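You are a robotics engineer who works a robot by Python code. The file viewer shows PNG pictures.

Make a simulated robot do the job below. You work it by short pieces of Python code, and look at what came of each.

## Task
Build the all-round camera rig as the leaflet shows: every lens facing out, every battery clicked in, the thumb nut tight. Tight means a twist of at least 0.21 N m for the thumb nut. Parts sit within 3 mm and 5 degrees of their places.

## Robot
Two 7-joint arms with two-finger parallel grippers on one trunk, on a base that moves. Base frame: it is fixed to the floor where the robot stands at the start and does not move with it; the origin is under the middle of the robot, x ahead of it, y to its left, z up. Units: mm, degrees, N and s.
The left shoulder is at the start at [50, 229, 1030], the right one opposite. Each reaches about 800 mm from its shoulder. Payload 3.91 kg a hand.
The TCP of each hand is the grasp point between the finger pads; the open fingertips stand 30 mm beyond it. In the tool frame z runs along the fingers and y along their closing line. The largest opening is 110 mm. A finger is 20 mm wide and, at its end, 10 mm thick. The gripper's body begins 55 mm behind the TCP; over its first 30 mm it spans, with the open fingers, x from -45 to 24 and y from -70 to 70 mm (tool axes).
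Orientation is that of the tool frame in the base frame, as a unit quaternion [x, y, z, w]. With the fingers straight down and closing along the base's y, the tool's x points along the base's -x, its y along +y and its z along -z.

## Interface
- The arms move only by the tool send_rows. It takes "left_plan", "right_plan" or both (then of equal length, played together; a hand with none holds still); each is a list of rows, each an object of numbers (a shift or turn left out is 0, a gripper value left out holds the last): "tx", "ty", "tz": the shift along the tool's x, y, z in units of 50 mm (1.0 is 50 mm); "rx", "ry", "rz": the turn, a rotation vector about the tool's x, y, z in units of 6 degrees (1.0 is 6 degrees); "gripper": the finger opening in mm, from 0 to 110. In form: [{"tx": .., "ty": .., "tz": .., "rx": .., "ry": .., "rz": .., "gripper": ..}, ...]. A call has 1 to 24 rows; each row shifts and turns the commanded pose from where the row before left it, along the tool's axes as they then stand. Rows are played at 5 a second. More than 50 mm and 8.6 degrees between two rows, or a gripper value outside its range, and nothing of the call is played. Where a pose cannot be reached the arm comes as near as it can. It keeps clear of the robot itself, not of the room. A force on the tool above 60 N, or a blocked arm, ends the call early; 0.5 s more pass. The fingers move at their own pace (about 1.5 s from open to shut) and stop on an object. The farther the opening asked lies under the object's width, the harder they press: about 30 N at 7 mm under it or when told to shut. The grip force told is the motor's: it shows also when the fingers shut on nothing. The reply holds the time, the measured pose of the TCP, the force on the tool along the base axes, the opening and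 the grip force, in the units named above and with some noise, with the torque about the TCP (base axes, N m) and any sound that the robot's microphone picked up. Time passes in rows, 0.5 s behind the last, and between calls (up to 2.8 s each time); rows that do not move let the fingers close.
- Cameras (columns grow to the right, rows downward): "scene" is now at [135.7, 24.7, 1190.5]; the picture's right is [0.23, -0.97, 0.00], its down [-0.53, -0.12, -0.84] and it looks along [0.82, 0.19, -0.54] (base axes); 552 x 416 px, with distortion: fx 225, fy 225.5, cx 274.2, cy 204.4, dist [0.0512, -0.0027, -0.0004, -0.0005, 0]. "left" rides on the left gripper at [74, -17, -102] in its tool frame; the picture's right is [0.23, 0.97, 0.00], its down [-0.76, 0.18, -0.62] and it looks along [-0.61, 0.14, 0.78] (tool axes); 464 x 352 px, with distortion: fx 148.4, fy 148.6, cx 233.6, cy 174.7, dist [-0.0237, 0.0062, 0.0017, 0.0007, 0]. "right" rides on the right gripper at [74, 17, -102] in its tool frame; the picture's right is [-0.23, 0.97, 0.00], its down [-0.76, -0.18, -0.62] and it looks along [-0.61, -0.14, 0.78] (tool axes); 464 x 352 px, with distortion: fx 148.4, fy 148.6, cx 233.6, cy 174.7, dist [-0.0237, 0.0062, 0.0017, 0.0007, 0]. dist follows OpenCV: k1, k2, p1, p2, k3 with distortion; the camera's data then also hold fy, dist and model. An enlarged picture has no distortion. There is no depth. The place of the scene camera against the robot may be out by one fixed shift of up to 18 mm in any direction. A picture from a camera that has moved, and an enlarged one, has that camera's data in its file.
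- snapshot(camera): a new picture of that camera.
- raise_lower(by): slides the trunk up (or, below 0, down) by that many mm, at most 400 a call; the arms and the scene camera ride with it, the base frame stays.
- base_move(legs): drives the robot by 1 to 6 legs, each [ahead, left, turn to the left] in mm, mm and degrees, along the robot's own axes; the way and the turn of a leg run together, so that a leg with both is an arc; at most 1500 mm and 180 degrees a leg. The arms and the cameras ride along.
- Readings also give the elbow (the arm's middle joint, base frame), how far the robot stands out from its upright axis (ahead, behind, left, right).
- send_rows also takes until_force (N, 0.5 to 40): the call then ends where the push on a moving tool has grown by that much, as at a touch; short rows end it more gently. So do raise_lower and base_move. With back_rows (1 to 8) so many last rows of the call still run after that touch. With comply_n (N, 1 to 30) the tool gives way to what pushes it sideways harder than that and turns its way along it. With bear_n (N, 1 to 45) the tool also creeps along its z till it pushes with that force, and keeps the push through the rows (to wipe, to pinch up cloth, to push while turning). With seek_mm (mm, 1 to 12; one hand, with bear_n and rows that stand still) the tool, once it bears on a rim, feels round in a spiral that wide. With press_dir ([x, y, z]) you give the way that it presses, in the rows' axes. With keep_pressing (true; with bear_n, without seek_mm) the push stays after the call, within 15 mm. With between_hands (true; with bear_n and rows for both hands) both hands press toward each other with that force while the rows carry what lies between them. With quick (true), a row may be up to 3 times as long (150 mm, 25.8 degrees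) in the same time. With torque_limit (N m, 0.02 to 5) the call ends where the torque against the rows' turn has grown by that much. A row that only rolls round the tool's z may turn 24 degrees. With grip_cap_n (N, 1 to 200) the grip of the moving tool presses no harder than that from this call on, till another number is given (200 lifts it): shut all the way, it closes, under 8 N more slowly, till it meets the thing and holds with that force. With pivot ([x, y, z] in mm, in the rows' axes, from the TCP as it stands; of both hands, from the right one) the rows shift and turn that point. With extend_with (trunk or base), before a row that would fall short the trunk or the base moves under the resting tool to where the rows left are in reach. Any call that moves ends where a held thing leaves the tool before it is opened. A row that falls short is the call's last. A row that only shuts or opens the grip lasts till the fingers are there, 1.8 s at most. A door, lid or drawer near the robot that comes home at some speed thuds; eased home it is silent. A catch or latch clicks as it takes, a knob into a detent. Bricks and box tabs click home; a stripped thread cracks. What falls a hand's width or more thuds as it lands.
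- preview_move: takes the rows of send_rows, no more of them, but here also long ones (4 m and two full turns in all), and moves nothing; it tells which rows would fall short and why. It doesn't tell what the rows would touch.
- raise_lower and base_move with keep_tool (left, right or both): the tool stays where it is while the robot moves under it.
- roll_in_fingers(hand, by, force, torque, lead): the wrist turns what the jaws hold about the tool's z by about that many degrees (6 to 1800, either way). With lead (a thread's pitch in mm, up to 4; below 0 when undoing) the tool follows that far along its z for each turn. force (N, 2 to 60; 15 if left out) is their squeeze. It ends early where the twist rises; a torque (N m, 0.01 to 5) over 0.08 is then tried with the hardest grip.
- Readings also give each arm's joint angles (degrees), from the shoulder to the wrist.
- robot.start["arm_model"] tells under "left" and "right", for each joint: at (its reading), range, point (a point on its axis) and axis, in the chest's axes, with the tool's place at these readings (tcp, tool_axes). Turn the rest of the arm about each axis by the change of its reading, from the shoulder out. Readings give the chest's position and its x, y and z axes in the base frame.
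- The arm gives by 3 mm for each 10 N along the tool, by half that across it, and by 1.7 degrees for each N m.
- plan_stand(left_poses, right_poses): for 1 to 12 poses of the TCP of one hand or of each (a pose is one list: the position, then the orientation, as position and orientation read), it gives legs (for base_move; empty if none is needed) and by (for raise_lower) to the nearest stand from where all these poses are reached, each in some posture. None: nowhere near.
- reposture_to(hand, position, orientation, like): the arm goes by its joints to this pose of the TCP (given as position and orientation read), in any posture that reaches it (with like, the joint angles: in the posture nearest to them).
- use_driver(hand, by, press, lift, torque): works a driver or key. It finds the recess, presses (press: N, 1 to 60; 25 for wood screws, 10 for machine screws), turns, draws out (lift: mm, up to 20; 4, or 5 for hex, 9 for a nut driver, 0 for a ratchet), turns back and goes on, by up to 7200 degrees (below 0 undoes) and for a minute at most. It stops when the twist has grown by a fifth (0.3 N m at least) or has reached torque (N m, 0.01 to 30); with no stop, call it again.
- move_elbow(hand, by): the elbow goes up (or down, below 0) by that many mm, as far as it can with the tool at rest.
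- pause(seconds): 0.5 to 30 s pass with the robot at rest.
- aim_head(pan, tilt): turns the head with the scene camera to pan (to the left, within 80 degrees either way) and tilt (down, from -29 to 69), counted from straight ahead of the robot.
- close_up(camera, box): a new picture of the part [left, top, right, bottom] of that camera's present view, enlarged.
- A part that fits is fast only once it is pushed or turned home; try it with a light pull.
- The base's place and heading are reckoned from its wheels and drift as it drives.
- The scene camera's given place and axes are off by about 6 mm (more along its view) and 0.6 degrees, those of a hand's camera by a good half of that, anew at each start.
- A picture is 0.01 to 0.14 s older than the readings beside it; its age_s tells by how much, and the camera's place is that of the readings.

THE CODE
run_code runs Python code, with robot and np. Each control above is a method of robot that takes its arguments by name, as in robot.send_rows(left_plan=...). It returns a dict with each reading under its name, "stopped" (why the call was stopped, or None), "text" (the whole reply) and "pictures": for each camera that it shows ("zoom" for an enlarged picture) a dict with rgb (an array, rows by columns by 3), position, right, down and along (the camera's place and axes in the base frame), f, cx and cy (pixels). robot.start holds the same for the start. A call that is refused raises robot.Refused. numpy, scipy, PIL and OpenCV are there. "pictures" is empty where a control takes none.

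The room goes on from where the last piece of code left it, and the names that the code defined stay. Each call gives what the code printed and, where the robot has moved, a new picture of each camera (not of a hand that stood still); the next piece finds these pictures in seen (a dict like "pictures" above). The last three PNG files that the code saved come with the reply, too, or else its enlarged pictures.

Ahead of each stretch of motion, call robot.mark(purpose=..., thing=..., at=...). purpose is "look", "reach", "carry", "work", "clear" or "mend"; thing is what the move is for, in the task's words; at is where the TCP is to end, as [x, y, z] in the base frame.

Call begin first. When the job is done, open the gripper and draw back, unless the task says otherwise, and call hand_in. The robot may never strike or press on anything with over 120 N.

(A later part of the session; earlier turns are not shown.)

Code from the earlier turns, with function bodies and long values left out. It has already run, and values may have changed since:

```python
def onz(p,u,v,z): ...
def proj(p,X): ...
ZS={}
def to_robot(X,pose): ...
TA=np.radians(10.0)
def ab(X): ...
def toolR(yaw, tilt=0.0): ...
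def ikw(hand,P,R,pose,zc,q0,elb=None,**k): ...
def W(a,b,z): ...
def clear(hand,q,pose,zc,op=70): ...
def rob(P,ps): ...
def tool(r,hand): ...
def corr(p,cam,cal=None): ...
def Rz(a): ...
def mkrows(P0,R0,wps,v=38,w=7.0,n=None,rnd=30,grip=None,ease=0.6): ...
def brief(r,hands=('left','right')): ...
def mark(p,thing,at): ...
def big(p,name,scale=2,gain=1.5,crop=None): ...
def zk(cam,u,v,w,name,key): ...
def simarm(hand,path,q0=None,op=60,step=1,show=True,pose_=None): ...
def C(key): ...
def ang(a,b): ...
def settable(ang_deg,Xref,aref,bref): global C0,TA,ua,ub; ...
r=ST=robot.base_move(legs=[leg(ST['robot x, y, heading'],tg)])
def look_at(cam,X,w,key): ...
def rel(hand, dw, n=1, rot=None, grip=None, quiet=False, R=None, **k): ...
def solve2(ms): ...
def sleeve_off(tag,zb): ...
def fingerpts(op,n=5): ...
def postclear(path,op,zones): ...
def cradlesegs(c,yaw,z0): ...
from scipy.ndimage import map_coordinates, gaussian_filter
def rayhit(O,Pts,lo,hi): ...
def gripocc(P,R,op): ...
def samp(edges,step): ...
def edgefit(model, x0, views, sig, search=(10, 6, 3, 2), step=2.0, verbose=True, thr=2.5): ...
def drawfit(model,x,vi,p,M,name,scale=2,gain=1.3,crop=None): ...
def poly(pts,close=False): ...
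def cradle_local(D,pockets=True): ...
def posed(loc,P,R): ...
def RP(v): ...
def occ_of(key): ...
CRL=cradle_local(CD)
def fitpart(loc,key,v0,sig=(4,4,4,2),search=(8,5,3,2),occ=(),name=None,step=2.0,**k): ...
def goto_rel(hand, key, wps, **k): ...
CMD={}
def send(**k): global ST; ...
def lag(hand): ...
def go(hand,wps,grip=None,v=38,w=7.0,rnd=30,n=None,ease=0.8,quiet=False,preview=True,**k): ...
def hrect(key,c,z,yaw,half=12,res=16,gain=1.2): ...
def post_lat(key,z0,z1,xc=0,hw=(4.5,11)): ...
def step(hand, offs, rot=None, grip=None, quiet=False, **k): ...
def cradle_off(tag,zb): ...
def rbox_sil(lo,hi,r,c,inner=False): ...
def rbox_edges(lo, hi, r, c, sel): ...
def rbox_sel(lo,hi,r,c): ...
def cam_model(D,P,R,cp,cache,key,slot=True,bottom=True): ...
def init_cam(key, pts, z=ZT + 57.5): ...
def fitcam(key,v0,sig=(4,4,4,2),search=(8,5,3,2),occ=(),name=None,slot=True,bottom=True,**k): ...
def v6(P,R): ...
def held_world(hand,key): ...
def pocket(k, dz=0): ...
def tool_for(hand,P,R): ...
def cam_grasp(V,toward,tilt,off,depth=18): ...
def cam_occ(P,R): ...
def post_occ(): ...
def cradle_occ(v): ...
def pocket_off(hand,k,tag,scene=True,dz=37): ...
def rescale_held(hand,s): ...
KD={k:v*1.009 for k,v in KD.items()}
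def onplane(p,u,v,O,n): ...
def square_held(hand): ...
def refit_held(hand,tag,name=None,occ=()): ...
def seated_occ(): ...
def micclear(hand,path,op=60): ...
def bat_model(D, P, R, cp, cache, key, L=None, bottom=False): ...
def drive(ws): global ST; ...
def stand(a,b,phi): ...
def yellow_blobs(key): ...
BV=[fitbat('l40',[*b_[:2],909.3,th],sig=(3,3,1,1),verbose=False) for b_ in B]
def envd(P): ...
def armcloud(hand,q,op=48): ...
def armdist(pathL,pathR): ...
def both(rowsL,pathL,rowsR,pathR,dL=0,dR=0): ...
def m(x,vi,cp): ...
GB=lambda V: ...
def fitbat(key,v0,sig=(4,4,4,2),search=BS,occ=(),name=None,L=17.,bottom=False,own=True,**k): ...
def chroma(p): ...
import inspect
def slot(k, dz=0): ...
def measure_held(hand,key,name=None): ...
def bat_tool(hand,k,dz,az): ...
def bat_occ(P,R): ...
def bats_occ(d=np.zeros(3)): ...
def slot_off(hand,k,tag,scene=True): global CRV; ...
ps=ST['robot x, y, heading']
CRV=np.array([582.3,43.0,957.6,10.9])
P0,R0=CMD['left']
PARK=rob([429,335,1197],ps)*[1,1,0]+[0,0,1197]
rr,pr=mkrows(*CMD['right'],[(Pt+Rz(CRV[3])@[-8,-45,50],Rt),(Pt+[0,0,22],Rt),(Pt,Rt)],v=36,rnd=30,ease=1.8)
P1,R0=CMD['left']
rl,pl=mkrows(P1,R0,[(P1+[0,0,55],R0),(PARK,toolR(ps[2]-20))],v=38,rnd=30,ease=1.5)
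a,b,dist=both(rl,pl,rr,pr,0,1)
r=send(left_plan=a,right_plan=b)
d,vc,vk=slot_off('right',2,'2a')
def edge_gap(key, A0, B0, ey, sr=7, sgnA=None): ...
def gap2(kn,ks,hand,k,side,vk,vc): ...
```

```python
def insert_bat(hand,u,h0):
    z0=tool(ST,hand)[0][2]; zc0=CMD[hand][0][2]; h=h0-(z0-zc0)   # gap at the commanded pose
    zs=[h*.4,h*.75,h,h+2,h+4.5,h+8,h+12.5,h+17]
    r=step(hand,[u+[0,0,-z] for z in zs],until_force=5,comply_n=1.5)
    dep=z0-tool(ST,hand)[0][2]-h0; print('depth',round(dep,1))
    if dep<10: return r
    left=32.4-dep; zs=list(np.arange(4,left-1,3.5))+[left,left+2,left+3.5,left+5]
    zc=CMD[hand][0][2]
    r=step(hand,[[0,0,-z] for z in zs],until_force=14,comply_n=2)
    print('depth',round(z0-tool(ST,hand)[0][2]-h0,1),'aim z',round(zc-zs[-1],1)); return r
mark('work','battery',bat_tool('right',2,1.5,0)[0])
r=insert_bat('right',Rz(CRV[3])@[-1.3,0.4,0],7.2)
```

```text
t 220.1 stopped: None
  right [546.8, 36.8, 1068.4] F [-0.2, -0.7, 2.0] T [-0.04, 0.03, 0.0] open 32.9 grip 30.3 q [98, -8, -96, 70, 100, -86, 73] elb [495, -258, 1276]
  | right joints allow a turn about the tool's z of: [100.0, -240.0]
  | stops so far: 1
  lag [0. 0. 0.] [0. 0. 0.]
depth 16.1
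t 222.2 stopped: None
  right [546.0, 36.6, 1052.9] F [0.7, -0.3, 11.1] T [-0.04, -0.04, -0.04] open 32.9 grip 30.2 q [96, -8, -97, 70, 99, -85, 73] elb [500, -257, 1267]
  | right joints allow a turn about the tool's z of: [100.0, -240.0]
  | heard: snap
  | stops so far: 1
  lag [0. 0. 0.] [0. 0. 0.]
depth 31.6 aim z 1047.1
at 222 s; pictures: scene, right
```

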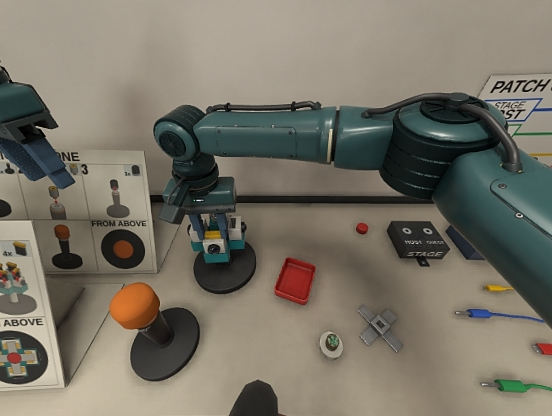

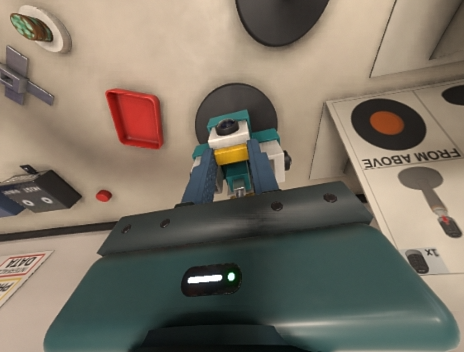

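```python
d,vc,vk=slot_off('right',2,'2b'); print(ZS['n2b']['tool'][0])
```

```text
w2b [ 5.8201e+02  4.4050e+01  9.5776e+02  1.1010e+01 -4.0000e-02 -2.4000e-01] +- [0.09 0.09 0.23 0.09 0.1  0.15]
 by cradle: tip radial,tang,z over camera top [  0.34  -0.34 -31.98] rot [ 0.16  0.22 -0.07]
n2b [543.81, 36.94, 961.42, -167.95, -0.07, -0.69] +- [0.33 0.17 0.22 0.34 0.2  0.35]
n2b [546.83, 37.75, 1028.76, 11.19, 0.22, 0.35] +- [0.09 0.08 0.13 0.17 0.24 0.14]
 by camera, held : radial,tang,z [  0.56   0.15 -31.83] base [ -0.39  -0.28 -31.83] yaw -1.1
 by camera, fit : radial,tang,z [  0.62  -0.21 -31.88] base [ -0.52   0.07 -31.89] yaw -0.85
[ 546.42764354   37.18367551 1051.80955035]
at 222 s; pictures: a.png, b.png, c.png
```

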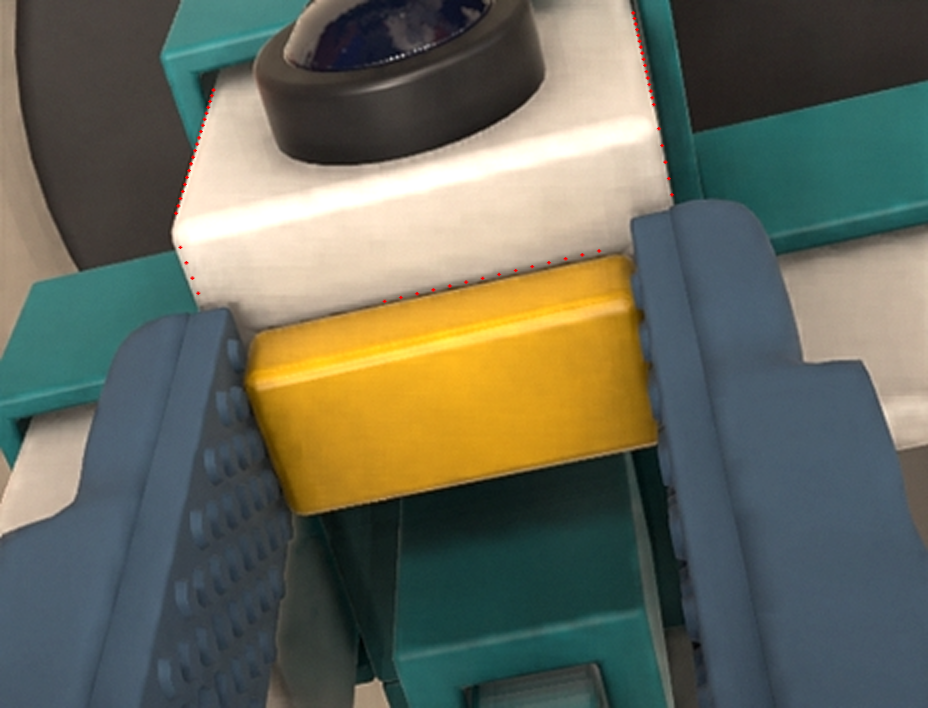

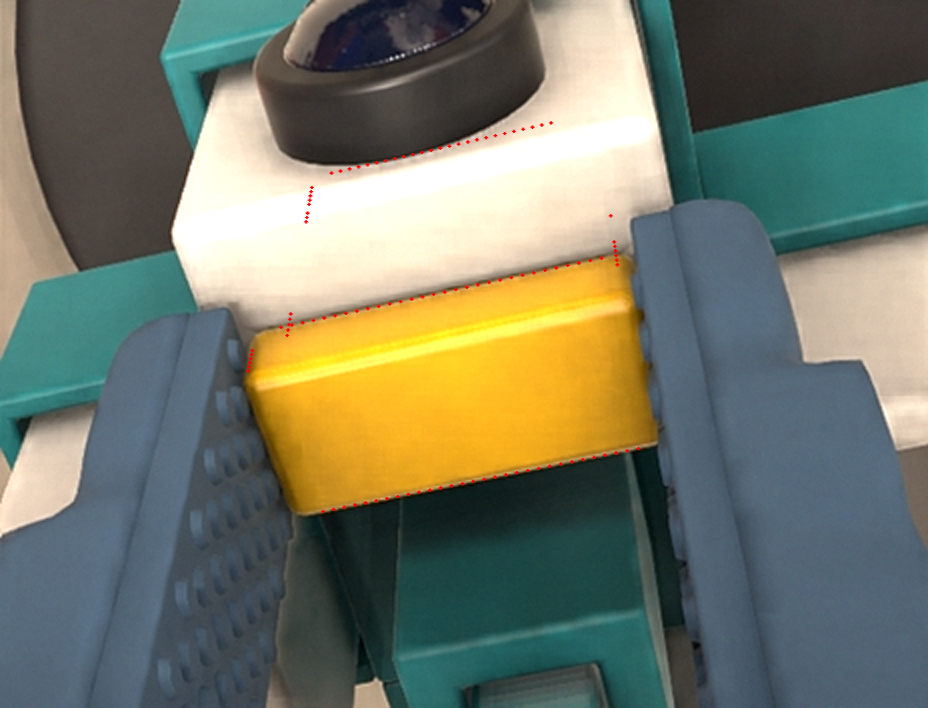

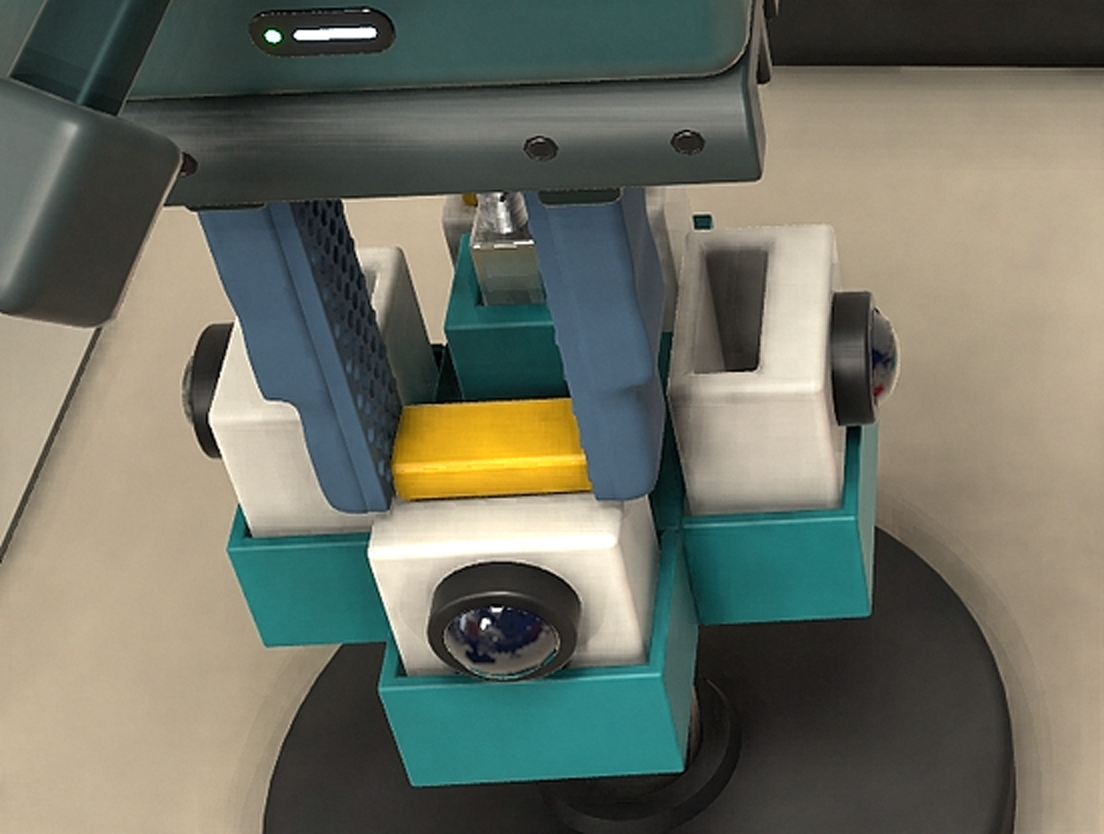

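```python
BATS=[0,2]
ps=ST['robot x, y, heading']; zc=ST['chest position'][2]
def pairdist(qL,qR):
    A,ra=armcloud('left',qL); B_,rb=armcloud('right',qR); return round((np.linalg.norm(A[:,None]-B_[None],axis=2)-ra[:,None]-rb[None]).min())
AZB=np.degrees(TA)-90
for st in [(-23,-301,21.7),(-15,-299,28),(-15,-299,33)]:
    pc=stand(*st)
    qRs=[]
    for z in (933,970,1030):
        qR,e=ikw('right',W(291.6,115.8,z),toolR(AZB),pc,zc,[86,-17,-100,52,93,-81,92]); qRs.append(qR); print(st,'R',z,qR.round().astype(int),round(e,1),*clear('right',qR,pc,zc,50))
    qL,e=ikw('left',W(291.4,161.7,933),toolR(AZB),pc,zc,[85,11,-106,51,97,-74,16]); print('   L pick',qL.round().astype(int),round(e,1),*clear('left',qL,pc,zc,50))
    for a_,b_,z in [(291,205,1235),(291,205,1300),(291,180,1330),(330,205,1270)]:
        qL,e=ikw('left',W(a_,b_,z),toolR(AZB),pc,zc,[112,4,-99,36,109,-104,9]); print('   L wait',(a_,b_,z),to_robot(W(a_,b_,z),pc).round(),qL.round().astype(int),round(e,1),clear('left',qL,pc,zc,50)[0]['wall'],[pairdist(qL,q) for q in qRs])
```

```text
(-23, -301, 21.7) R 933 [ 78 -21 -95  35  84 -81  79] 0.1 {'wall': (179, 192), 'leaf1': (72, 62), 'leaf2': (103, 115)} [   5.   39. 1173.]
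(-23, -301, 21.7) R 970 [  85  -20 -100   39   93  -81   81] 0.0 {'wall': (178, 192), 'leaf1': (58, 66), 'leaf2': (103, 123)} [   2.   48. 1204.]
(-23, -301, 21.7) R 1030 [ 91 -18 -96  42  96 -86  82] 0.0 {'wall': (178, 192), 'leaf1': (54, 93), 'leaf2': (103, 142)} [  -2.   54. 1236.]
   L pick [  88   21 -108   71   94  -72   28] 0.0 {'wall': (179, 68), 'leaf1': (61, 56), 'leaf2': (57, 77)} [ 406. -101. 1215.]
   L wait (291, 205, 1235) [ 586.  105. 1235.] [ 113    8  -99   42  109 -103   13] 0.0 (179, 137) [36, 28, 28]
   L wait (291, 205, 1300) [ 586.  105. 1300.] [ 117   -2  -99   19  109 -112    2] 0.0 (179, 193) [76, 50, 28]
   L wait (291, 180, 1330) [ 563.  114. 1330.] [ 122    3 -102   30  115 -113    7] 0.0 (179, 169) [89, 56, 13]
   L wait (330, 205, 1270) [ 601.  141. 1270.] [ 115    5 -100   27  108 -109    1] 0.0 (140, 154) [56, 36, 27]
(-15, -299, 28) R 933 [  83   -7 -102   53   91  -77   89] 0.0 {'wall': (178, 192), 'leaf1': (72, 46), 'leaf2': (103, 115)} [  -0.   92. 1191.]
(-15, -299, 28) R 970 [  87   -6 -100   56   93  -80   90] 0.0 {'wall': (178, 192), 'leaf1': (58, 55), 'leaf2': (103, 123)} [  -4.   98. 1211.]
(-15, -299, 28) R 1030 [ 92  -5 -97  58  96 -85  91] 0.0 {'wall': (178, 192), 'leaf1': (54, 84), 'leaf2': (103, 142)} [  -8.  101. 1242.]
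   L pick [  87   11 -107   63   95  -73   24] 0.0 {'wall': (179, 85), 'leaf1': (61, 56), 'leaf2': (57, 77)} [ 389. -109. 1208.]
   L wait (291, 205, 1235) [ 589.   34. 1235.] [ 112   -7  -98   24  109 -105    4] 0.0 (179, 180) [36, 28, 28]
   L wait (291, 205, 1300) [ 589.   34. 1300.] [ 116  -14  -96    8  106 -112   -4] 14.9 (181, 195) [66, 39, 18]
   L wait (291, 180, 1330) [ 567.   45. 1330.] [ 123  -15 -142    9  153 -113   -6] 7.1 (180, 194) [85, 52, 8]
   L wait (330, 205, 1270) [ 607.   68. 1270.] [ 113  -11  -98    8  106 -110   -8] 10.1 (142, 156) [48, 29, 19]
(-15, -299, 33) R 933 [  84    1 -103   62   91  -76   94] 0.0 {'wall': (178, 192), 'leaf1': (72, 36), 'leaf2': (103, 115)} [  -0.  118. 1195.]
(-15, -299, 33) R 970 [  88    2 -101   64   92  -79   95] 0.0 {'wall': (178, 192), 'leaf1': (58, 47), 'leaf2': (103, 123)} [  -4.  123. 1215.]
(-15, -299, 33) R 1030 [ 93   3 -97  66  96 -85  96] 0.0 {'wall': (178, 192), 'leaf1': (54, 79), 'leaf2': (103, 142)} [  -8.  126. 1246.]
   L pick [  86    2 -106   54   96  -74   19] 0.0 {'wall': (179, 108), 'leaf1': (61, 56), 'leaf2': (57, 77)} [ 366. -118. 1202.]
   L wait (291, 205, 1235) [ 589.  -18. 1235.] [ 110  -20  -99    8  109 -106   -5] 10.7 (180, 195) [28, 20, 19]
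   L wait (291, 205, 1300) [ 589.  -18. 1300.] [ 116  -19  -97    8  109 -110   -5] 30.7 (183, 198) [55, 28, 8]
   L wait (291, 180, 1330) [ 568.   -4. 1330.] [ 121  -18 -108    8  122 -113   -5] 22.6 (182, 197) [75, 41, -4]
   L wait (330, 205, 1270) [ 611.   15. 1270.] [ 113  -16  -97    8  106 -107   -8] 26.4 (145, 160) [37, 17, 6]
at 222 s; pictures: none, as the robot has not moved
```

```python
SC=(-21,-301,24); pc=stand(*SC)
TLr=to_robot(W(300,203,1280),pc); print(TLr)
def robz(P,ps): X=rob([P[0],P[1],0],ps); X[2]=P[2]; return X
Pm,Rm=CMD['right']; CMD['right']=(np.r_[Pm[:2],1047.1],Rm)
mark('clear','battery',Pm)
r=send(right_plan=[dict(tz=-5.5/50),dict(gripper=48.)]); brief(r,('right',)); print(lag('right'))
assert r['right_opening']>42
P1,R0=CMD['right']
TR=robz([360,-250,1200],ps)
rr,pr=mkrows(P1,R0,[(P1+[0,0,60],R0),(TR,toolR(ps[2]-12))],v=40,rnd=30,ease=1.5)
rl,pl=mkrows(*CMD['left'],[(robz(TLr,ps),toolR(ps[2]-24))],v=32,ease=1.5)
a,b,dist=both(rl,pl,rr,pr,4,0); print(len(a),dist); qL=simarm('left',pl,op=46,step=4); qR=simarm('right',pr,op=48,step=5)
pv=robot.preview_move(left_plan=a,right_plan=b)['text']; print(pv[:200])
assert min(dist)>50 and 'every row is in reach' in pv
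mark('clear','battery',TR)
r=send(left_plan=a,right_plan=b); brief(r)
look_at('scene',CRV[:3]+[0,0,50],92,'s2c'); big(C('s2c'),'a.png')
```

```text
[ 590.98937308   88.25282379 1280.        ]
t 222.8 stopped: None
  right [545.9, 36.4, 1052.4] F [-0.1, 0.7, -0.5] T [0.03, 0.0, 0.03] open 47.7 grip 0.0 q [97, -8, -97, 70, 99, -85, 73] elb [495, -258, 1268]
  | right joints allow a turn about the tool's z of: [100.0, -240.0]
  | stops so far: 1
(array([-0.1, -0.2, -0.2]), array([0., 0., 0.]))
17 [79, 73, 70, 101, 130, 154, 172, 186, 202, 220, 239, 258, 268, 270, 267, 259, 256]
left [ 242.8  658.4 1199.1] [ 117   62  -97   99  106 -105   18] 0.0 {'wall': (232, 241), 'leaf1': (70, 175), 'leaf2': (133, 239)} [   5.  494. 1305.]
left [ 295.6  738.5 1226. ] [ 117   44  -95   86  108 -104   22] 0.0 {'wall': (178, 188), 'leaf1': (153, 166), 'leaf2': (102, 245)} [  71.  556. 1335.]
left [ 360.6  837.1 1259.2] [ 116   20  -95   59  109 -106   17] 0.0 {'wall': (112, 123), 'leaf1': (271, 172), 'leaf2': (150, 267)} [ 128.  669. 1360.]
left [ 401.2  898.7 1280. ] [ 115   -4  -96   20  106 -111    1] 0.0 {'wall': (71, 83), 'leaf1': (343, 220), 'leaf2': (209, 289)} [ 140.  798. 1359.]
right [ 251.2  866.7 1061.8] [ 97  -8 -96  69  99 -86  73] 0.0 {'wall': (241, 233), 'leaf1': (176, 221), 'leaf2': (135, 200)} [ 163. 1154. 1269.]
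right [ 227.7  975.1 1138.2] [105  13 -91  93 105 -92  81] 0.0 {'wall': (269, 257), 'leaf1': (286, 347), 'leaf2': (255, 327)} [ 156. 1267. 1313.]
right [ 189.7 1149.9 1179.4] [111  45 -88 115 111 -99  79] 0.0 {'wall': (298, 294), 'leaf1': (462, 519), 'leaf2': (436, 500)} [  77. 1423. 1315.]
right [ 170.8 1237.3 1200. ] [ 114   61  -86  118  112 -106   73] 0.0 {'wall': (312, 313), 'leaf1': (552, 599), 'leaf2': (530, 588)} [  14. 1478. 1301.]
every row is in reach
t 226.7 stopped: None
  left [698.6, 24.6, 1281.6] F [0.1, 0.0, -0.4] T [0.04, 0.03, 0.02] open 45.7 grip 0.2 q [115, -2, -94, 24, 105, -111, 3] elb [430, 101, 1361]
  right [511.0, -342.5, 1199.6] F [-0.1, -0.2, 0.0] T [-0.01, 0.01, 0.02] open 47.7 grip 0.0 q [113, 62, -86, 118, 112, -106, 72] elb [387, -597, 1300]
  | left joints allow a turn about the tool's z of: [170.0, -170.0]
  | right joints allow a turn about the tool's z of: [100.0, -240.0]
  | stops so far: 1
at 227 s; pictures: scene, right, left, a.png
```

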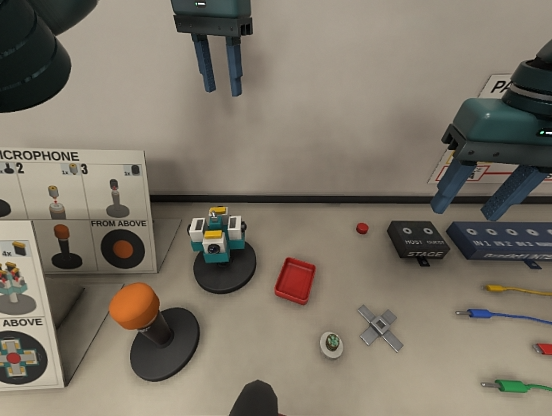

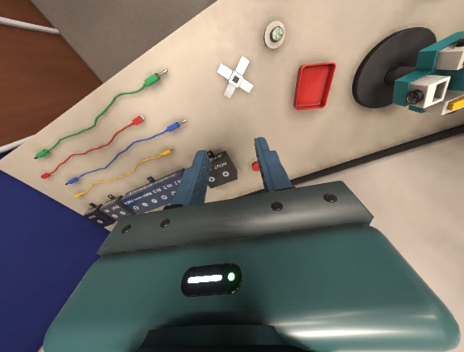

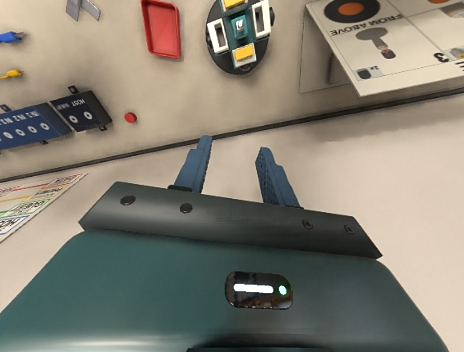

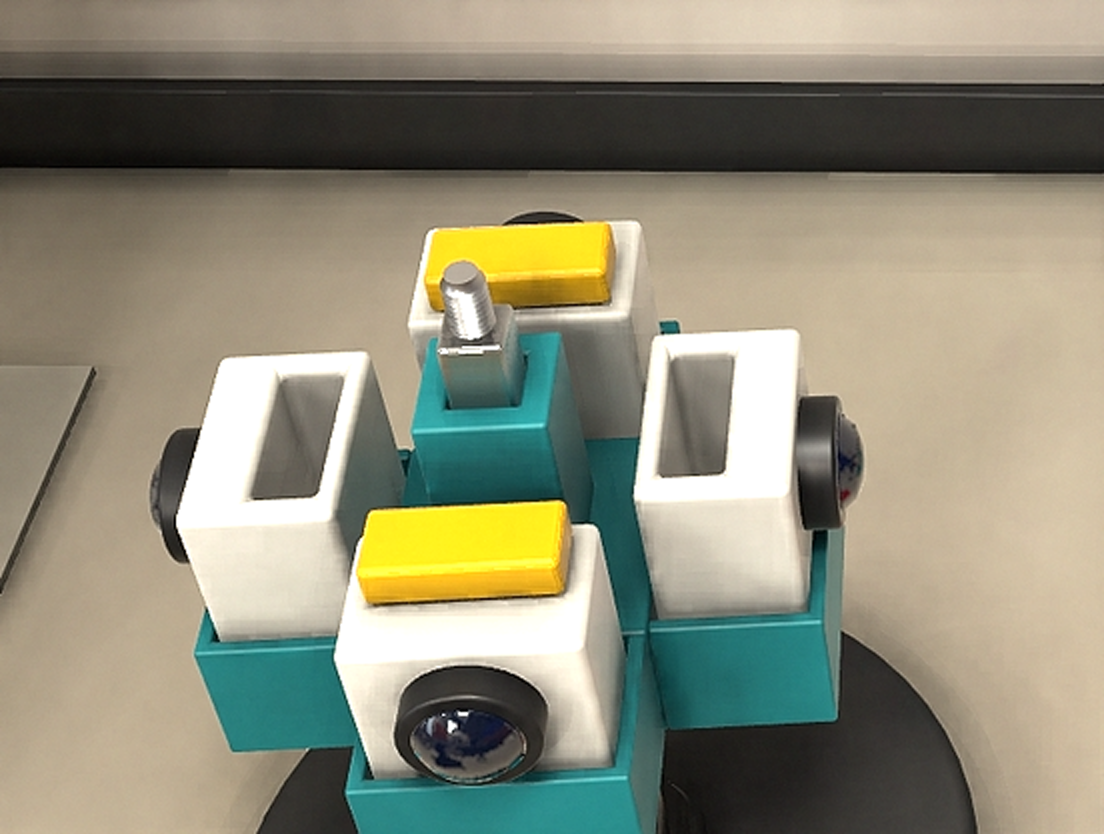

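```python
ps=ST['robot x, y, heading']; zc=ST['chest position'][2]
qL=np.array(ST['left_joint angles']); qR=np.array(ST['right_joint angles'])
route=[stand(-375,720,87),stand(-350,-60,70),stand(-205,-250,42)]
w=[ps]+route+[stand(*SC)]; mn={}
for i in range(len(w)-1):
    for s in np.linspace(0,1,8)[1:]:
        p=np.array(w[i])*(1-s)+np.array(w[i+1])*s
        for h,q in (('left',qL),('right',qR)):
            for k,v in clear(h,q,p,zc,48)[0].items(): mn[(i,h,k)]=min(mn.get((i,h,k),999),*v)
print({k:v for k,v in mn.items() if v<150})
assert min(mn.values())>60
mark('reach','batteries',robz(TLr,route[-1]))
r=drive(route)
```

```text
{(0, 'left', 'wall'): 99, (0, 'left', 'leaf1'): 127, (0, 'left', 'leaf2'): 147, (1, 'left', 'leaf1'): 122, (2, 'left', 'leaf1'): 137, (3, 'left', 'leaf1'): 136, (3, 'left', 'leaf2'): 142}
[[-192.1, 263.2, -3.1], [-131.5, 772.2, -17.0], [14.1, 241.0, -28.0]]
t 238.7 stopped: None
  left [457.8, 784.9, 1281.9] F [0.0, 0.1, -0.4] T [-0.01, -0.01, -0.01] open 45.7 grip 0.0 q [115, -2, -94, 24, 105, -110, 3] elb [342, 1041, 1362]
  right [60.5, 686.3, 1199.2] F [0.3, 0.2, 0.4] T [0.01, 0.03, -0.01] open 47.7 grip 0.1 q [113, 62, -86, 118, 112, -106, 72] elb [-217, 612, 1298]
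  | stops so far: 1
at [-39.2, 1107.2, -42.0] [-197.2 -268.1    0. ] phi 40.9
at 239 s; pictures: scene, right, left
```

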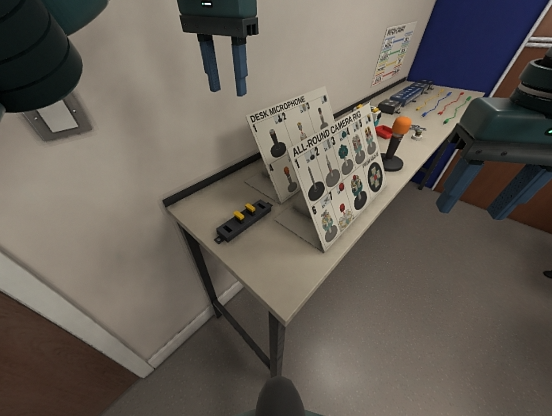

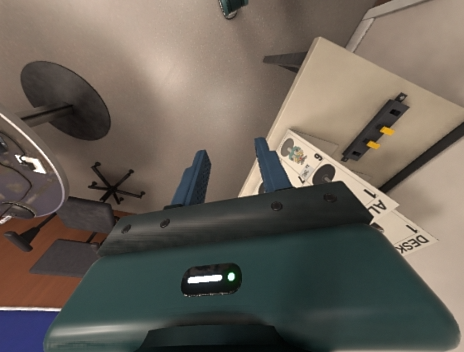

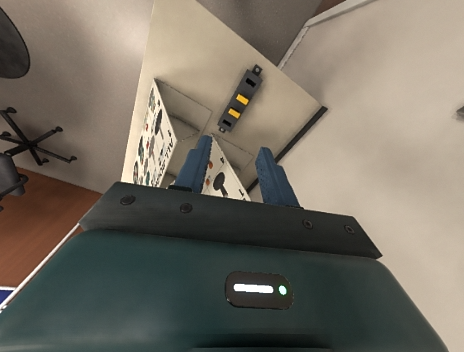

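```python
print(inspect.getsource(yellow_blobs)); print(BV); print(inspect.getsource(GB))
zk('left',238,105,78,'a.png','L3'); zk('right',378,138,78,'b.png','R3'); zk('scene',244,214,92,'c.png','S3')
for k in ('L3','R3','S3'): print(k,yellow_blobs(C(k)))
```

```text
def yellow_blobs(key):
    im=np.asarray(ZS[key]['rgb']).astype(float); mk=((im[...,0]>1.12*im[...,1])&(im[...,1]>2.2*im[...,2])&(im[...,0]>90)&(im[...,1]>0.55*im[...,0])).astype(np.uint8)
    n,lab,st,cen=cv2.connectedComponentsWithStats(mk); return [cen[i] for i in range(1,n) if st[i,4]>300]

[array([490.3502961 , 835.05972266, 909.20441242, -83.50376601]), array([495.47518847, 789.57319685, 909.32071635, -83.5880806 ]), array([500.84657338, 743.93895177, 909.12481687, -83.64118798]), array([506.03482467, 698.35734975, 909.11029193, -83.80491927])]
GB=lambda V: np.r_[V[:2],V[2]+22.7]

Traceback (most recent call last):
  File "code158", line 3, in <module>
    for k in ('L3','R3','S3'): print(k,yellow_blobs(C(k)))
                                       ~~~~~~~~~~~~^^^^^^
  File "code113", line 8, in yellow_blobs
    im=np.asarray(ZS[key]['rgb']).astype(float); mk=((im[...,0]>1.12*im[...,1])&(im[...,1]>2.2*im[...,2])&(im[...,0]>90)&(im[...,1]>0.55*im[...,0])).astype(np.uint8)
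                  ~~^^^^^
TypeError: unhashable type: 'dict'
at 239 s; pictures: a.png, b.png, c.png
```

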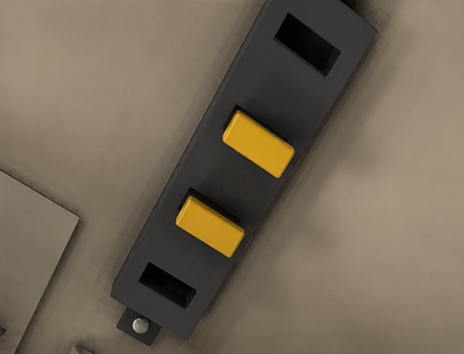

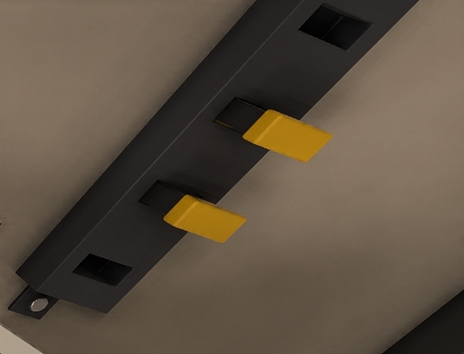

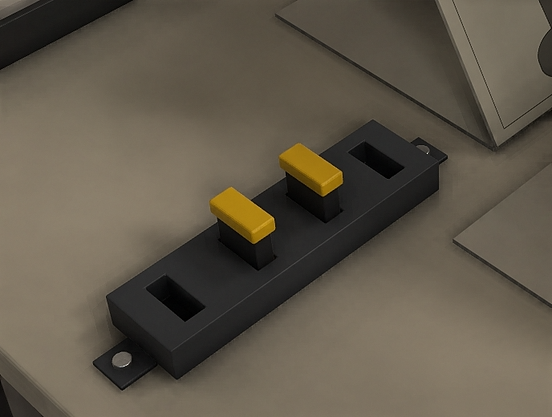

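```python
out={}
for k in ('L3','R3','S3'):
    X=sorted([onz(C(k),u,v,907.5) for u,v in yellow_blobs(k)],key=lambda x:ab(x)[1])
    out[k]=[fitbat(k,[x[0],x[1],909.2,AZB],sig=(4,4,.5,4),L=15.,verbose=False) for x in X]
    d=out[k][1][:2]-out[k][0][:2]; print(np.linalg.norm(d),np.degrees(np.arctan2(d[1],d[0])))
d=BV[2][:2]-BV[1][:2]; print('old',np.degrees(np.arctan2(d[1],d[0])), 'old table heading 7.8')
# table front edge in scene picture
p=seen['scene']; pc_=corr(p,'scene') 
E=[onz(pc_,u,v,860) for u,v in ((286,323),(482,97))]; d=E[1]-E[0]; print(E,np.degrees(np.arctan2(d[1],d[0]))+90)
```

```text
L3 [494.14, 779.16, 909.2, -84.49] +- [0.11 0.07 0.25 0.4 ]
L3 [498.1, 733.41, 909.21, -84.84] +- [0.11 0.09 0.25 0.44]
45.92679490340355 -85.04332432489441
R3 [490.44, 779.93, 909.24, -84.74] +- [0.31 0.05 0.25 0.27]
R3 [495.0, 734.28, 909.22, -84.84] +- [0.32 0.06 0.25 0.32]
45.87336415507736 -84.29861778308337
S3 [492.79, 776.74, 909.29, -84.49] +- [0.26 0.14 0.25 0.4 ]
S3 [497.08, 730.89, 909.28, -84.37] +- [0.26 0.17 0.25 0.45]
46.05221251331703 -84.65316166768392
old -83.2868812086355 old table heading 7.8
[array([191.83059123, 868.27465652, 860.        ]), array([  372.6603037 , -1145.79054386,   860.        ])] 5.130456336756126
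at 239 s; pictures: none, as the robot has not moved
```

```python
settable(6.6,[493,779],291.6,115.8); ps=ST['robot x, y, heading']; print(ab(ps[:2]),ps[2]-6.6+90)
tg=stand(*SC); print(np.hypot(*(ab(tg[:2])[:2]-[26,15])))
mark('reach','batteries',robz(TLr,tg))
r=drive([tg])
for cam,k,w_ in (('left','L4',78),('scene','S4',92),('right','R4',78)):
    look_at(cam,W(291.5,139,905),w_,k)
    X=sorted([onz(C(k),u,v,907.5) for u,v in yellow_blobs(k)],key=lambda x:ab(x)[1])
    out[k]=[fitbat(k,[x[0],x[1],909.2,-84.6],sig=(4,4,.5,4),L=15.,verbose=False) for x in X]
```

```text
[-199.4 -271.4    0. ] 41.4
319.4761336938958
[[71.7, 166.7, -17.4]]
t 241.1 stopped: None
  left [507.9, 697.6, 1280.1] F [-0.3, -0.3, 0.0] T [-0.06, -0.01, -0.03] open 45.7 grip 0.1 q [115, -2, -94, 24, 105, -110, 3] elb [477, 976, 1362]
  right [100.2, 725.0, 1199.0] F [-0.7, 0.2, -0.1] T [-0.02, 0.01, 0.0] open 47.7 grip 0.1 q [113, 62, -86, 118, 112, -106, 72] elb [-188, 737, 1299]
  | stops so far: 1
at [137.9, 1159.2, -59.7] [ -17.4 -302.7    0. ] phi 23.7
L4 [494.27, 778.92, 909.28, -85.13] +- [0.1  0.05 0.25 0.28]
L4 [497.94, 733.22, 909.25, -85.17] +- [0.1  0.05 0.25 0.33]
S4 [491.04, 773.54, 909.28, -85.09] +- [0.18 0.15 0.25 0.39]
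S4 [495.08, 727.69, 909.28, -85.03] +- [0.18 0.18 0.25 0.45]
R4 [490.1, 779.03, 909.17, -85.12] +- [0.26 0.05 0.24 0.26]
R4 [494.07, 733.58, 909.2, -85.54] +- [0.27 0.06 0.25 0.26]
at 241 s; pictures: scene, right, left, 464_zoom.png, 466_zoom.png, 468_zoom.png
```

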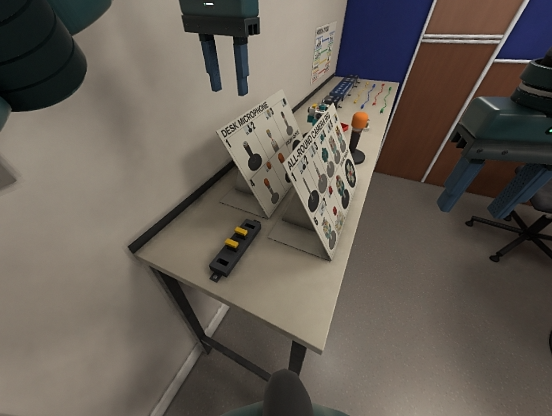

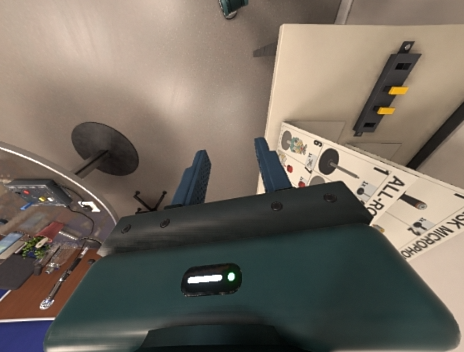

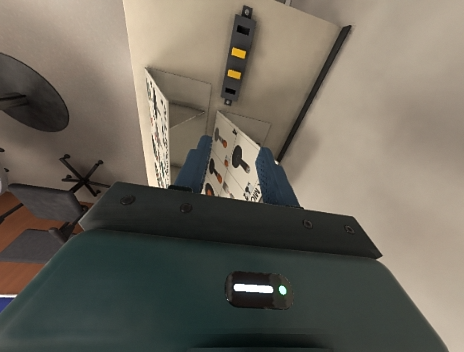

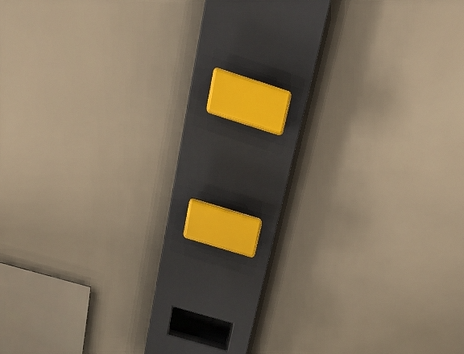

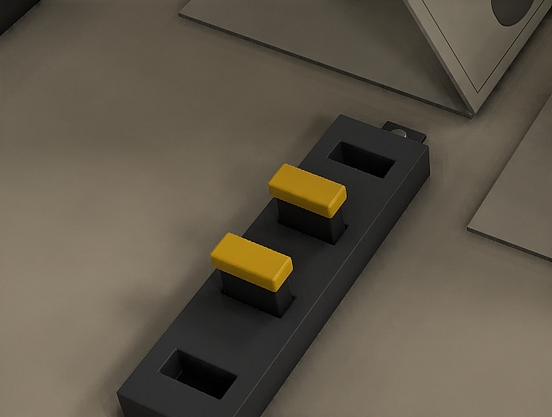

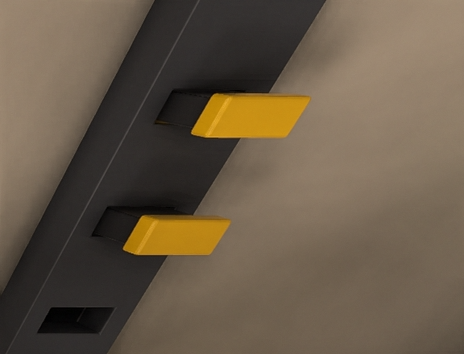

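```python
B2=np.array([492.8,778.8,909.3,-85.1]); B3=np.array([496.7,733.2,909.3,-85.1]); settable(6.3,B2,291.6,115.8)
ps=ST['robot x, y, heading']; zc=ST['chest position'][2]
Rg=toolR(B2[3]); H=GB(B2)+[0,0,24]
print(ab(CMD['right'][0]))
rr,pr=mkrows(*CMD['right'],[(W(130,100,1030),toolR(B2[3]+4)),(H+[0,0,22],Rg),(H,Rg)],v=38,rnd=60,ease=1.8,grip=50)
a,b,dist=both([],[],rr,pr); print(len(rr),dist); simarm('right',pr,op=50,step=2)
print(robot.preview_move(right_plan=rr)['text'][:200])
```

```text
[-104.5  126.2 1199. ]
17 [248, 237, 220, 199, 179, 164, 146, 129, 116, 96, 80, 61, 40, 29, 30, 36, 40]
right [ -98.3  125.5 1194.5] [ 113   61  -86  119  112 -105   74] 0.0 {'wall': (560, 581), 'leaf1': (239, 329), 'leaf2': (436, 512)} [-383.   86. 1299.]
right [ -66.9  122.  1171.9] [ 110   56  -88  119  110 -101   79] 0.0 {'wall': (529, 550), 'leaf1': (203, 292), 'leaf2': (401, 476)} [-359.  101. 1299.]
right [ -13.   116.  1133.1] [106  46 -91 117 105 -95  87] 0.0 {'wall': (477, 496), 'leaf1': (141, 230), 'leaf2': (340, 415)} [-312.  124. 1294.]
right [  44.6  109.5 1091.5] [101  36 -94 112 100 -89  94] 0.0 {'wall': (421, 439), 'leaf1': (83, 167), 'leaf2': (278, 352)} [-254.  141. 1282.]
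right [ 102.8  103.7 1050.8] [ 97  25 -96 103  95 -85  98] 0.0 {'wall': (364, 381), 'leaf1': (56, 110), 'leaf2': (219, 291)} [-194.  146. 1264.]
right [ 166.5  103.9 1018.9] [ 93  13 -98  90  93 -83  99] 0.0 {'wall': (302, 317), 'leaf1': (51, 68), 'leaf2': (163, 229)} [-130.  138. 1246.]
right [234.  110.2 996.5] [ 90   0 -98  70  93 -82  94] 0.0 {'wall': (236, 250), 'leaf1': (45, 59), 'leaf2': (118, 170)} [ -64.  113. 1228.]
right [283.8 115.  976. ] [ 86 -12 -99  50  92 -81  88] 0.0 {'wall': (186, 200), 'leaf1': (53, 61), 'leaf2': (102, 130)} [ -11.   76. 1210.]
right [291.6 115.8 956. ] [  84  -15 -100   45   92  -80   86] 0.0 {'wall': (178, 192), 'leaf1': (64, 60), 'leaf2': (101, 120)} [  -0.   66. 1198.]
every row is in reach
at 241 s; pictures: scene
```

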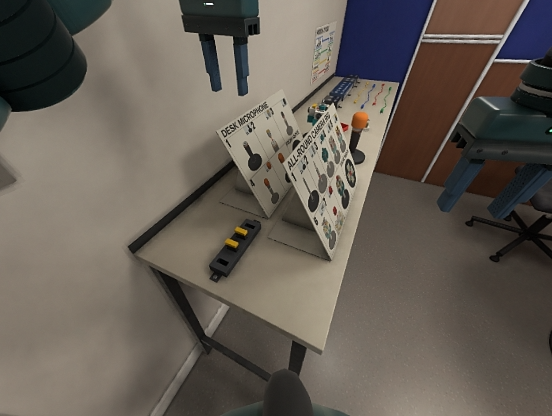

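```python
H=GB(B2)+[0,0,20]
rr,pr=mkrows(*CMD['right'],[(W(120,95,1000),toolR(B2[3]+4)),(H+[0,0,14],Rg),(H,Rg)],v=38,rnd=70,ease=1.8,grip=50)
a,b,dist=both([],[],rr,pr); print(len(rr),dist); print([ab(p).round().tolist() for p,_ in pr])
assert min(dist)>32
mark('reach','battery',GB(B2))
r=send(right_plan=rr); brief(r,('right',)); print(lag('right'))
def bat_in_tool(hand,V,key,name='a.png',L=15.):
    look_at(hand,V[:3],78,key); x=fitbat(key,V,sig=(3,3,1.,2),L=L,name=name,verbose=False)
    Pf,Rf=ZS[key]['tool']; print('in tool',(Rf.T@(x[:3]-Pf)).round(2),'base',(x[:3]-Pf).round(2),'yaw diff',round(x[3]-np.degrees(np.arctan2(-Rf[1,0],-Rf[0,0])),2)); return x,x[:3]-Pf
x,d=bat_in_tool('right',B2,'r50')
```

```text
17 [249, 238, 223, 205, 189, 178, 160, 148, 136, 118, 99, 75, 52, 38, 35, 38, 43]
[[-99.0, 125.0, 1194.0], [-87.0, 124.0, 1183.0], [-69.0, 121.0, 1168.0], [-46.0, 118.0, 1147.0], [-19.0, 114.0, 1123.0], [8.0, 111.0, 1099.0], [35.0, 107.0, 1075.0], [62.0, 103.0, 1052.0], [90.0, 100.0, 1029.0], [121.0, 99.0, 1010.0], [154.0, 100.0, 996.0], [189.0, 103.0, 986.0], [224.0, 108.0, 979.0], [255.0, 111.0, 973.0], [277.0, 114.0, 967.0], [291.0, 116.0, 960.0], [292.0, 116.0, 952.0]]
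t 244.7 stopped: None
  right [493.3, 778.6, 954.3] F [-0.3, 0.2, 0.6] T [0.01, 0.0, 0.01] open 49.8 grip 0.1 q [83, -15, -99, 44, 90, -80, 85] elb [198, 801, 1195]
  | right joints allow a turn about the tool's z of: [80.0, -250.0]
  | stops so far: 1
(array([ 0.5, -0.2,  2.3]), array([-0.16, -0.01,  0.04]))
r50 [494.97, 780.79, 910.66, -85.1] +- [0.04 0.11 0.23 0.17]
in tool [ 2.78  2.01 42.94] base [  1.79   2.85 -42.94] yaw diff 0.02
at 245 s; pictures: scene, right, a.png
```

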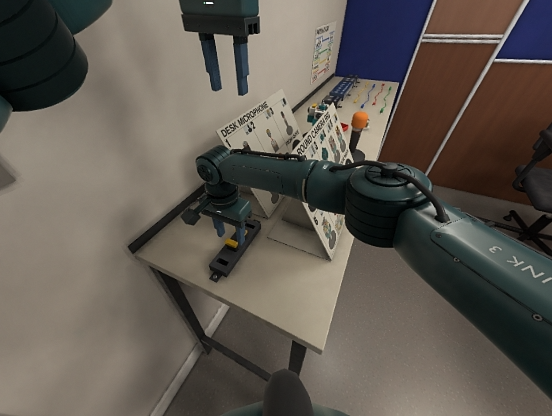

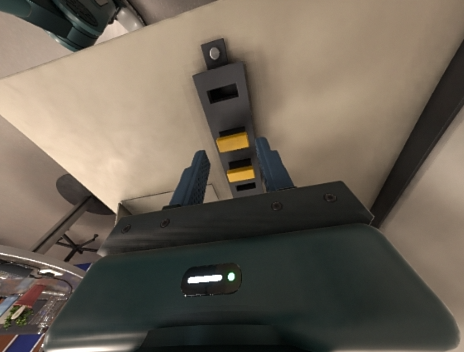

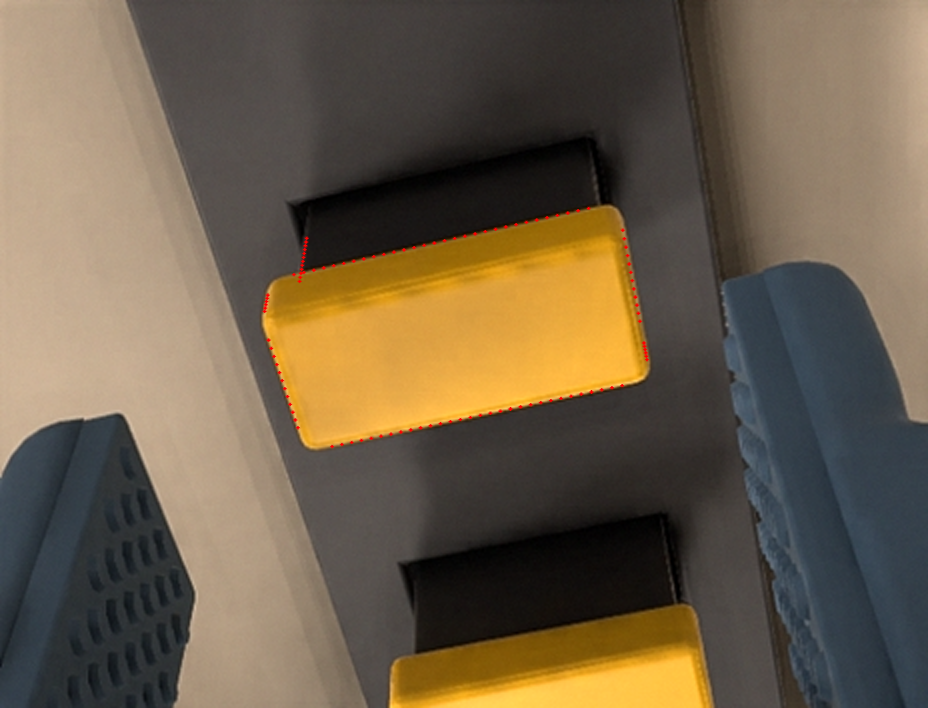

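```python
u=np.array([1.9,2.8,0])
r=step('right',[u*.6+[0,0,-4],u+[0,0,-10],u+[0,0,-15.5],u+[0,0,-18.5],u+[0,0,-19.3]],grip=44)
x,d=bat_in_tool('right',x,'r51')
```

```text
t 245.9 stopped: None
  right [493.5, 781.2, 933.8] F [-0.4, 0.1, 0.0] T [-0.01, 0.0, 0.05] open 43.8 grip 0.1 q [81, -16, -100, 42, 89, -79, 84] elb [198, 804, 1182]
  | right joints allow a turn about the tool's z of: [80.0, -250.0]
  | stops so far: 1
  lag [-1.2 -0.4  1.1] [-0.16 -0.01  0.04]
r51 [494.96, 782.39, 909.7, -85.12] +- [0.04 0.1  0.18 0.16]
in tool [ 1.4   1.35 23.45] base [  1.25   1.46 -23.45] yaw diff -0.07
at 246 s; pictures: scene, right, a.png
```

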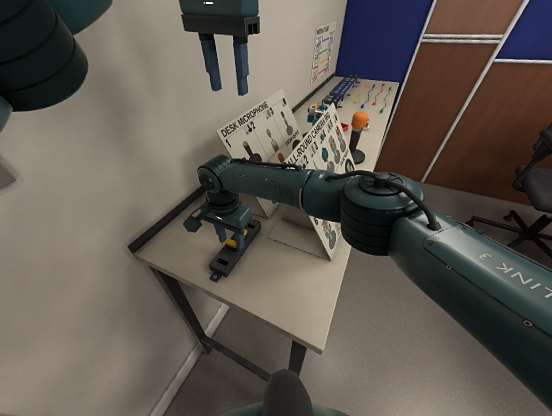

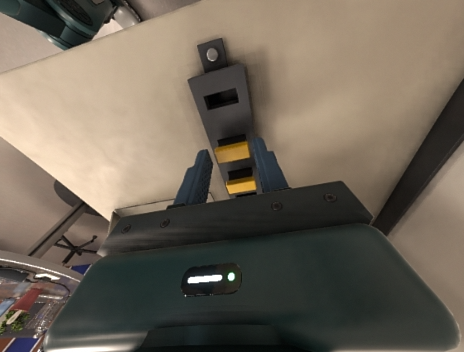

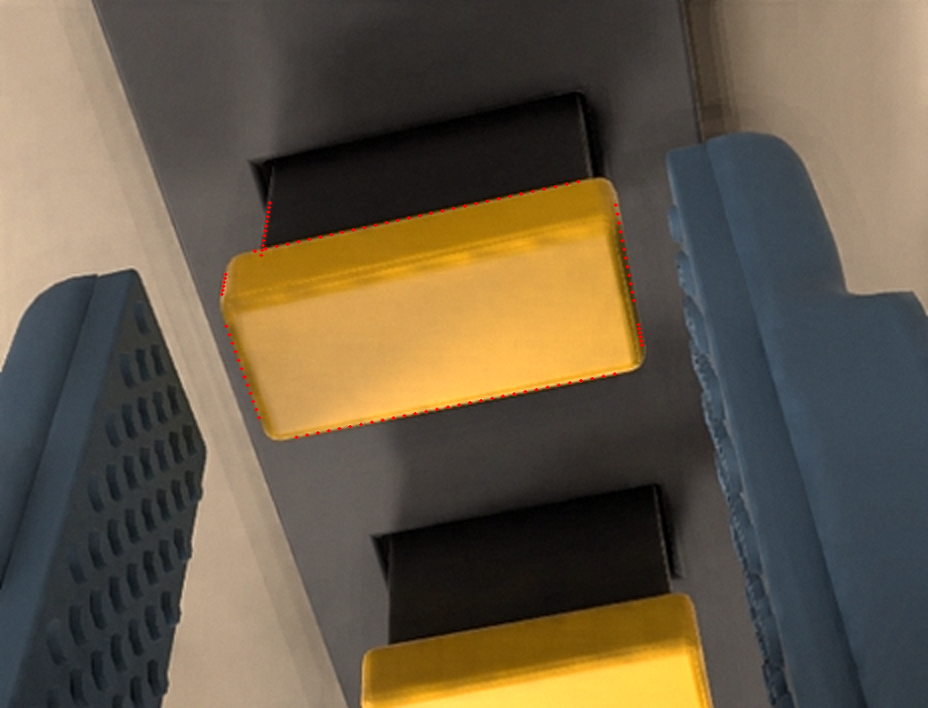

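```python
P,R=CMD['right']; dd=R.T@np.array([0.6,1.3,-0.2])/50
r=send(right_plan=[dict(tx=float(dd[0]),ty=float(dd[1]),tz=float(dd[2])),dict(gripper=0.)]); brief(r,('right',)); print(lag('right'))
x,d=bat_in_tool('right',x,'r52')
```

```text
t 246.6 stopped: None
  right [495.9, 781.1, 934.0] F [0.2, -0.3, -0.8] T [0.02, 0.01, 0.07] open 33.1 grip 30.4 q [81, -16, -100, 41, 89, -79, 84] elb [203, 807, 1182]
  | right joints allow a turn about the tool's z of: [80.0, -250.0]
  | stops so far: 1
(array([ 0.6, -1.8,  1.5]), array([-0.16, -0.01,  0.04]))
r52 [496.43, 781.04, 909.89, -84.92] +- [0.11 0.17 0.29 0.17]
in tool [-0.41  0.06 24.42] base [  0.1   -0.47 -24.41] yaw diff 0.15
at 247 s; pictures: scene, right, a.png
```

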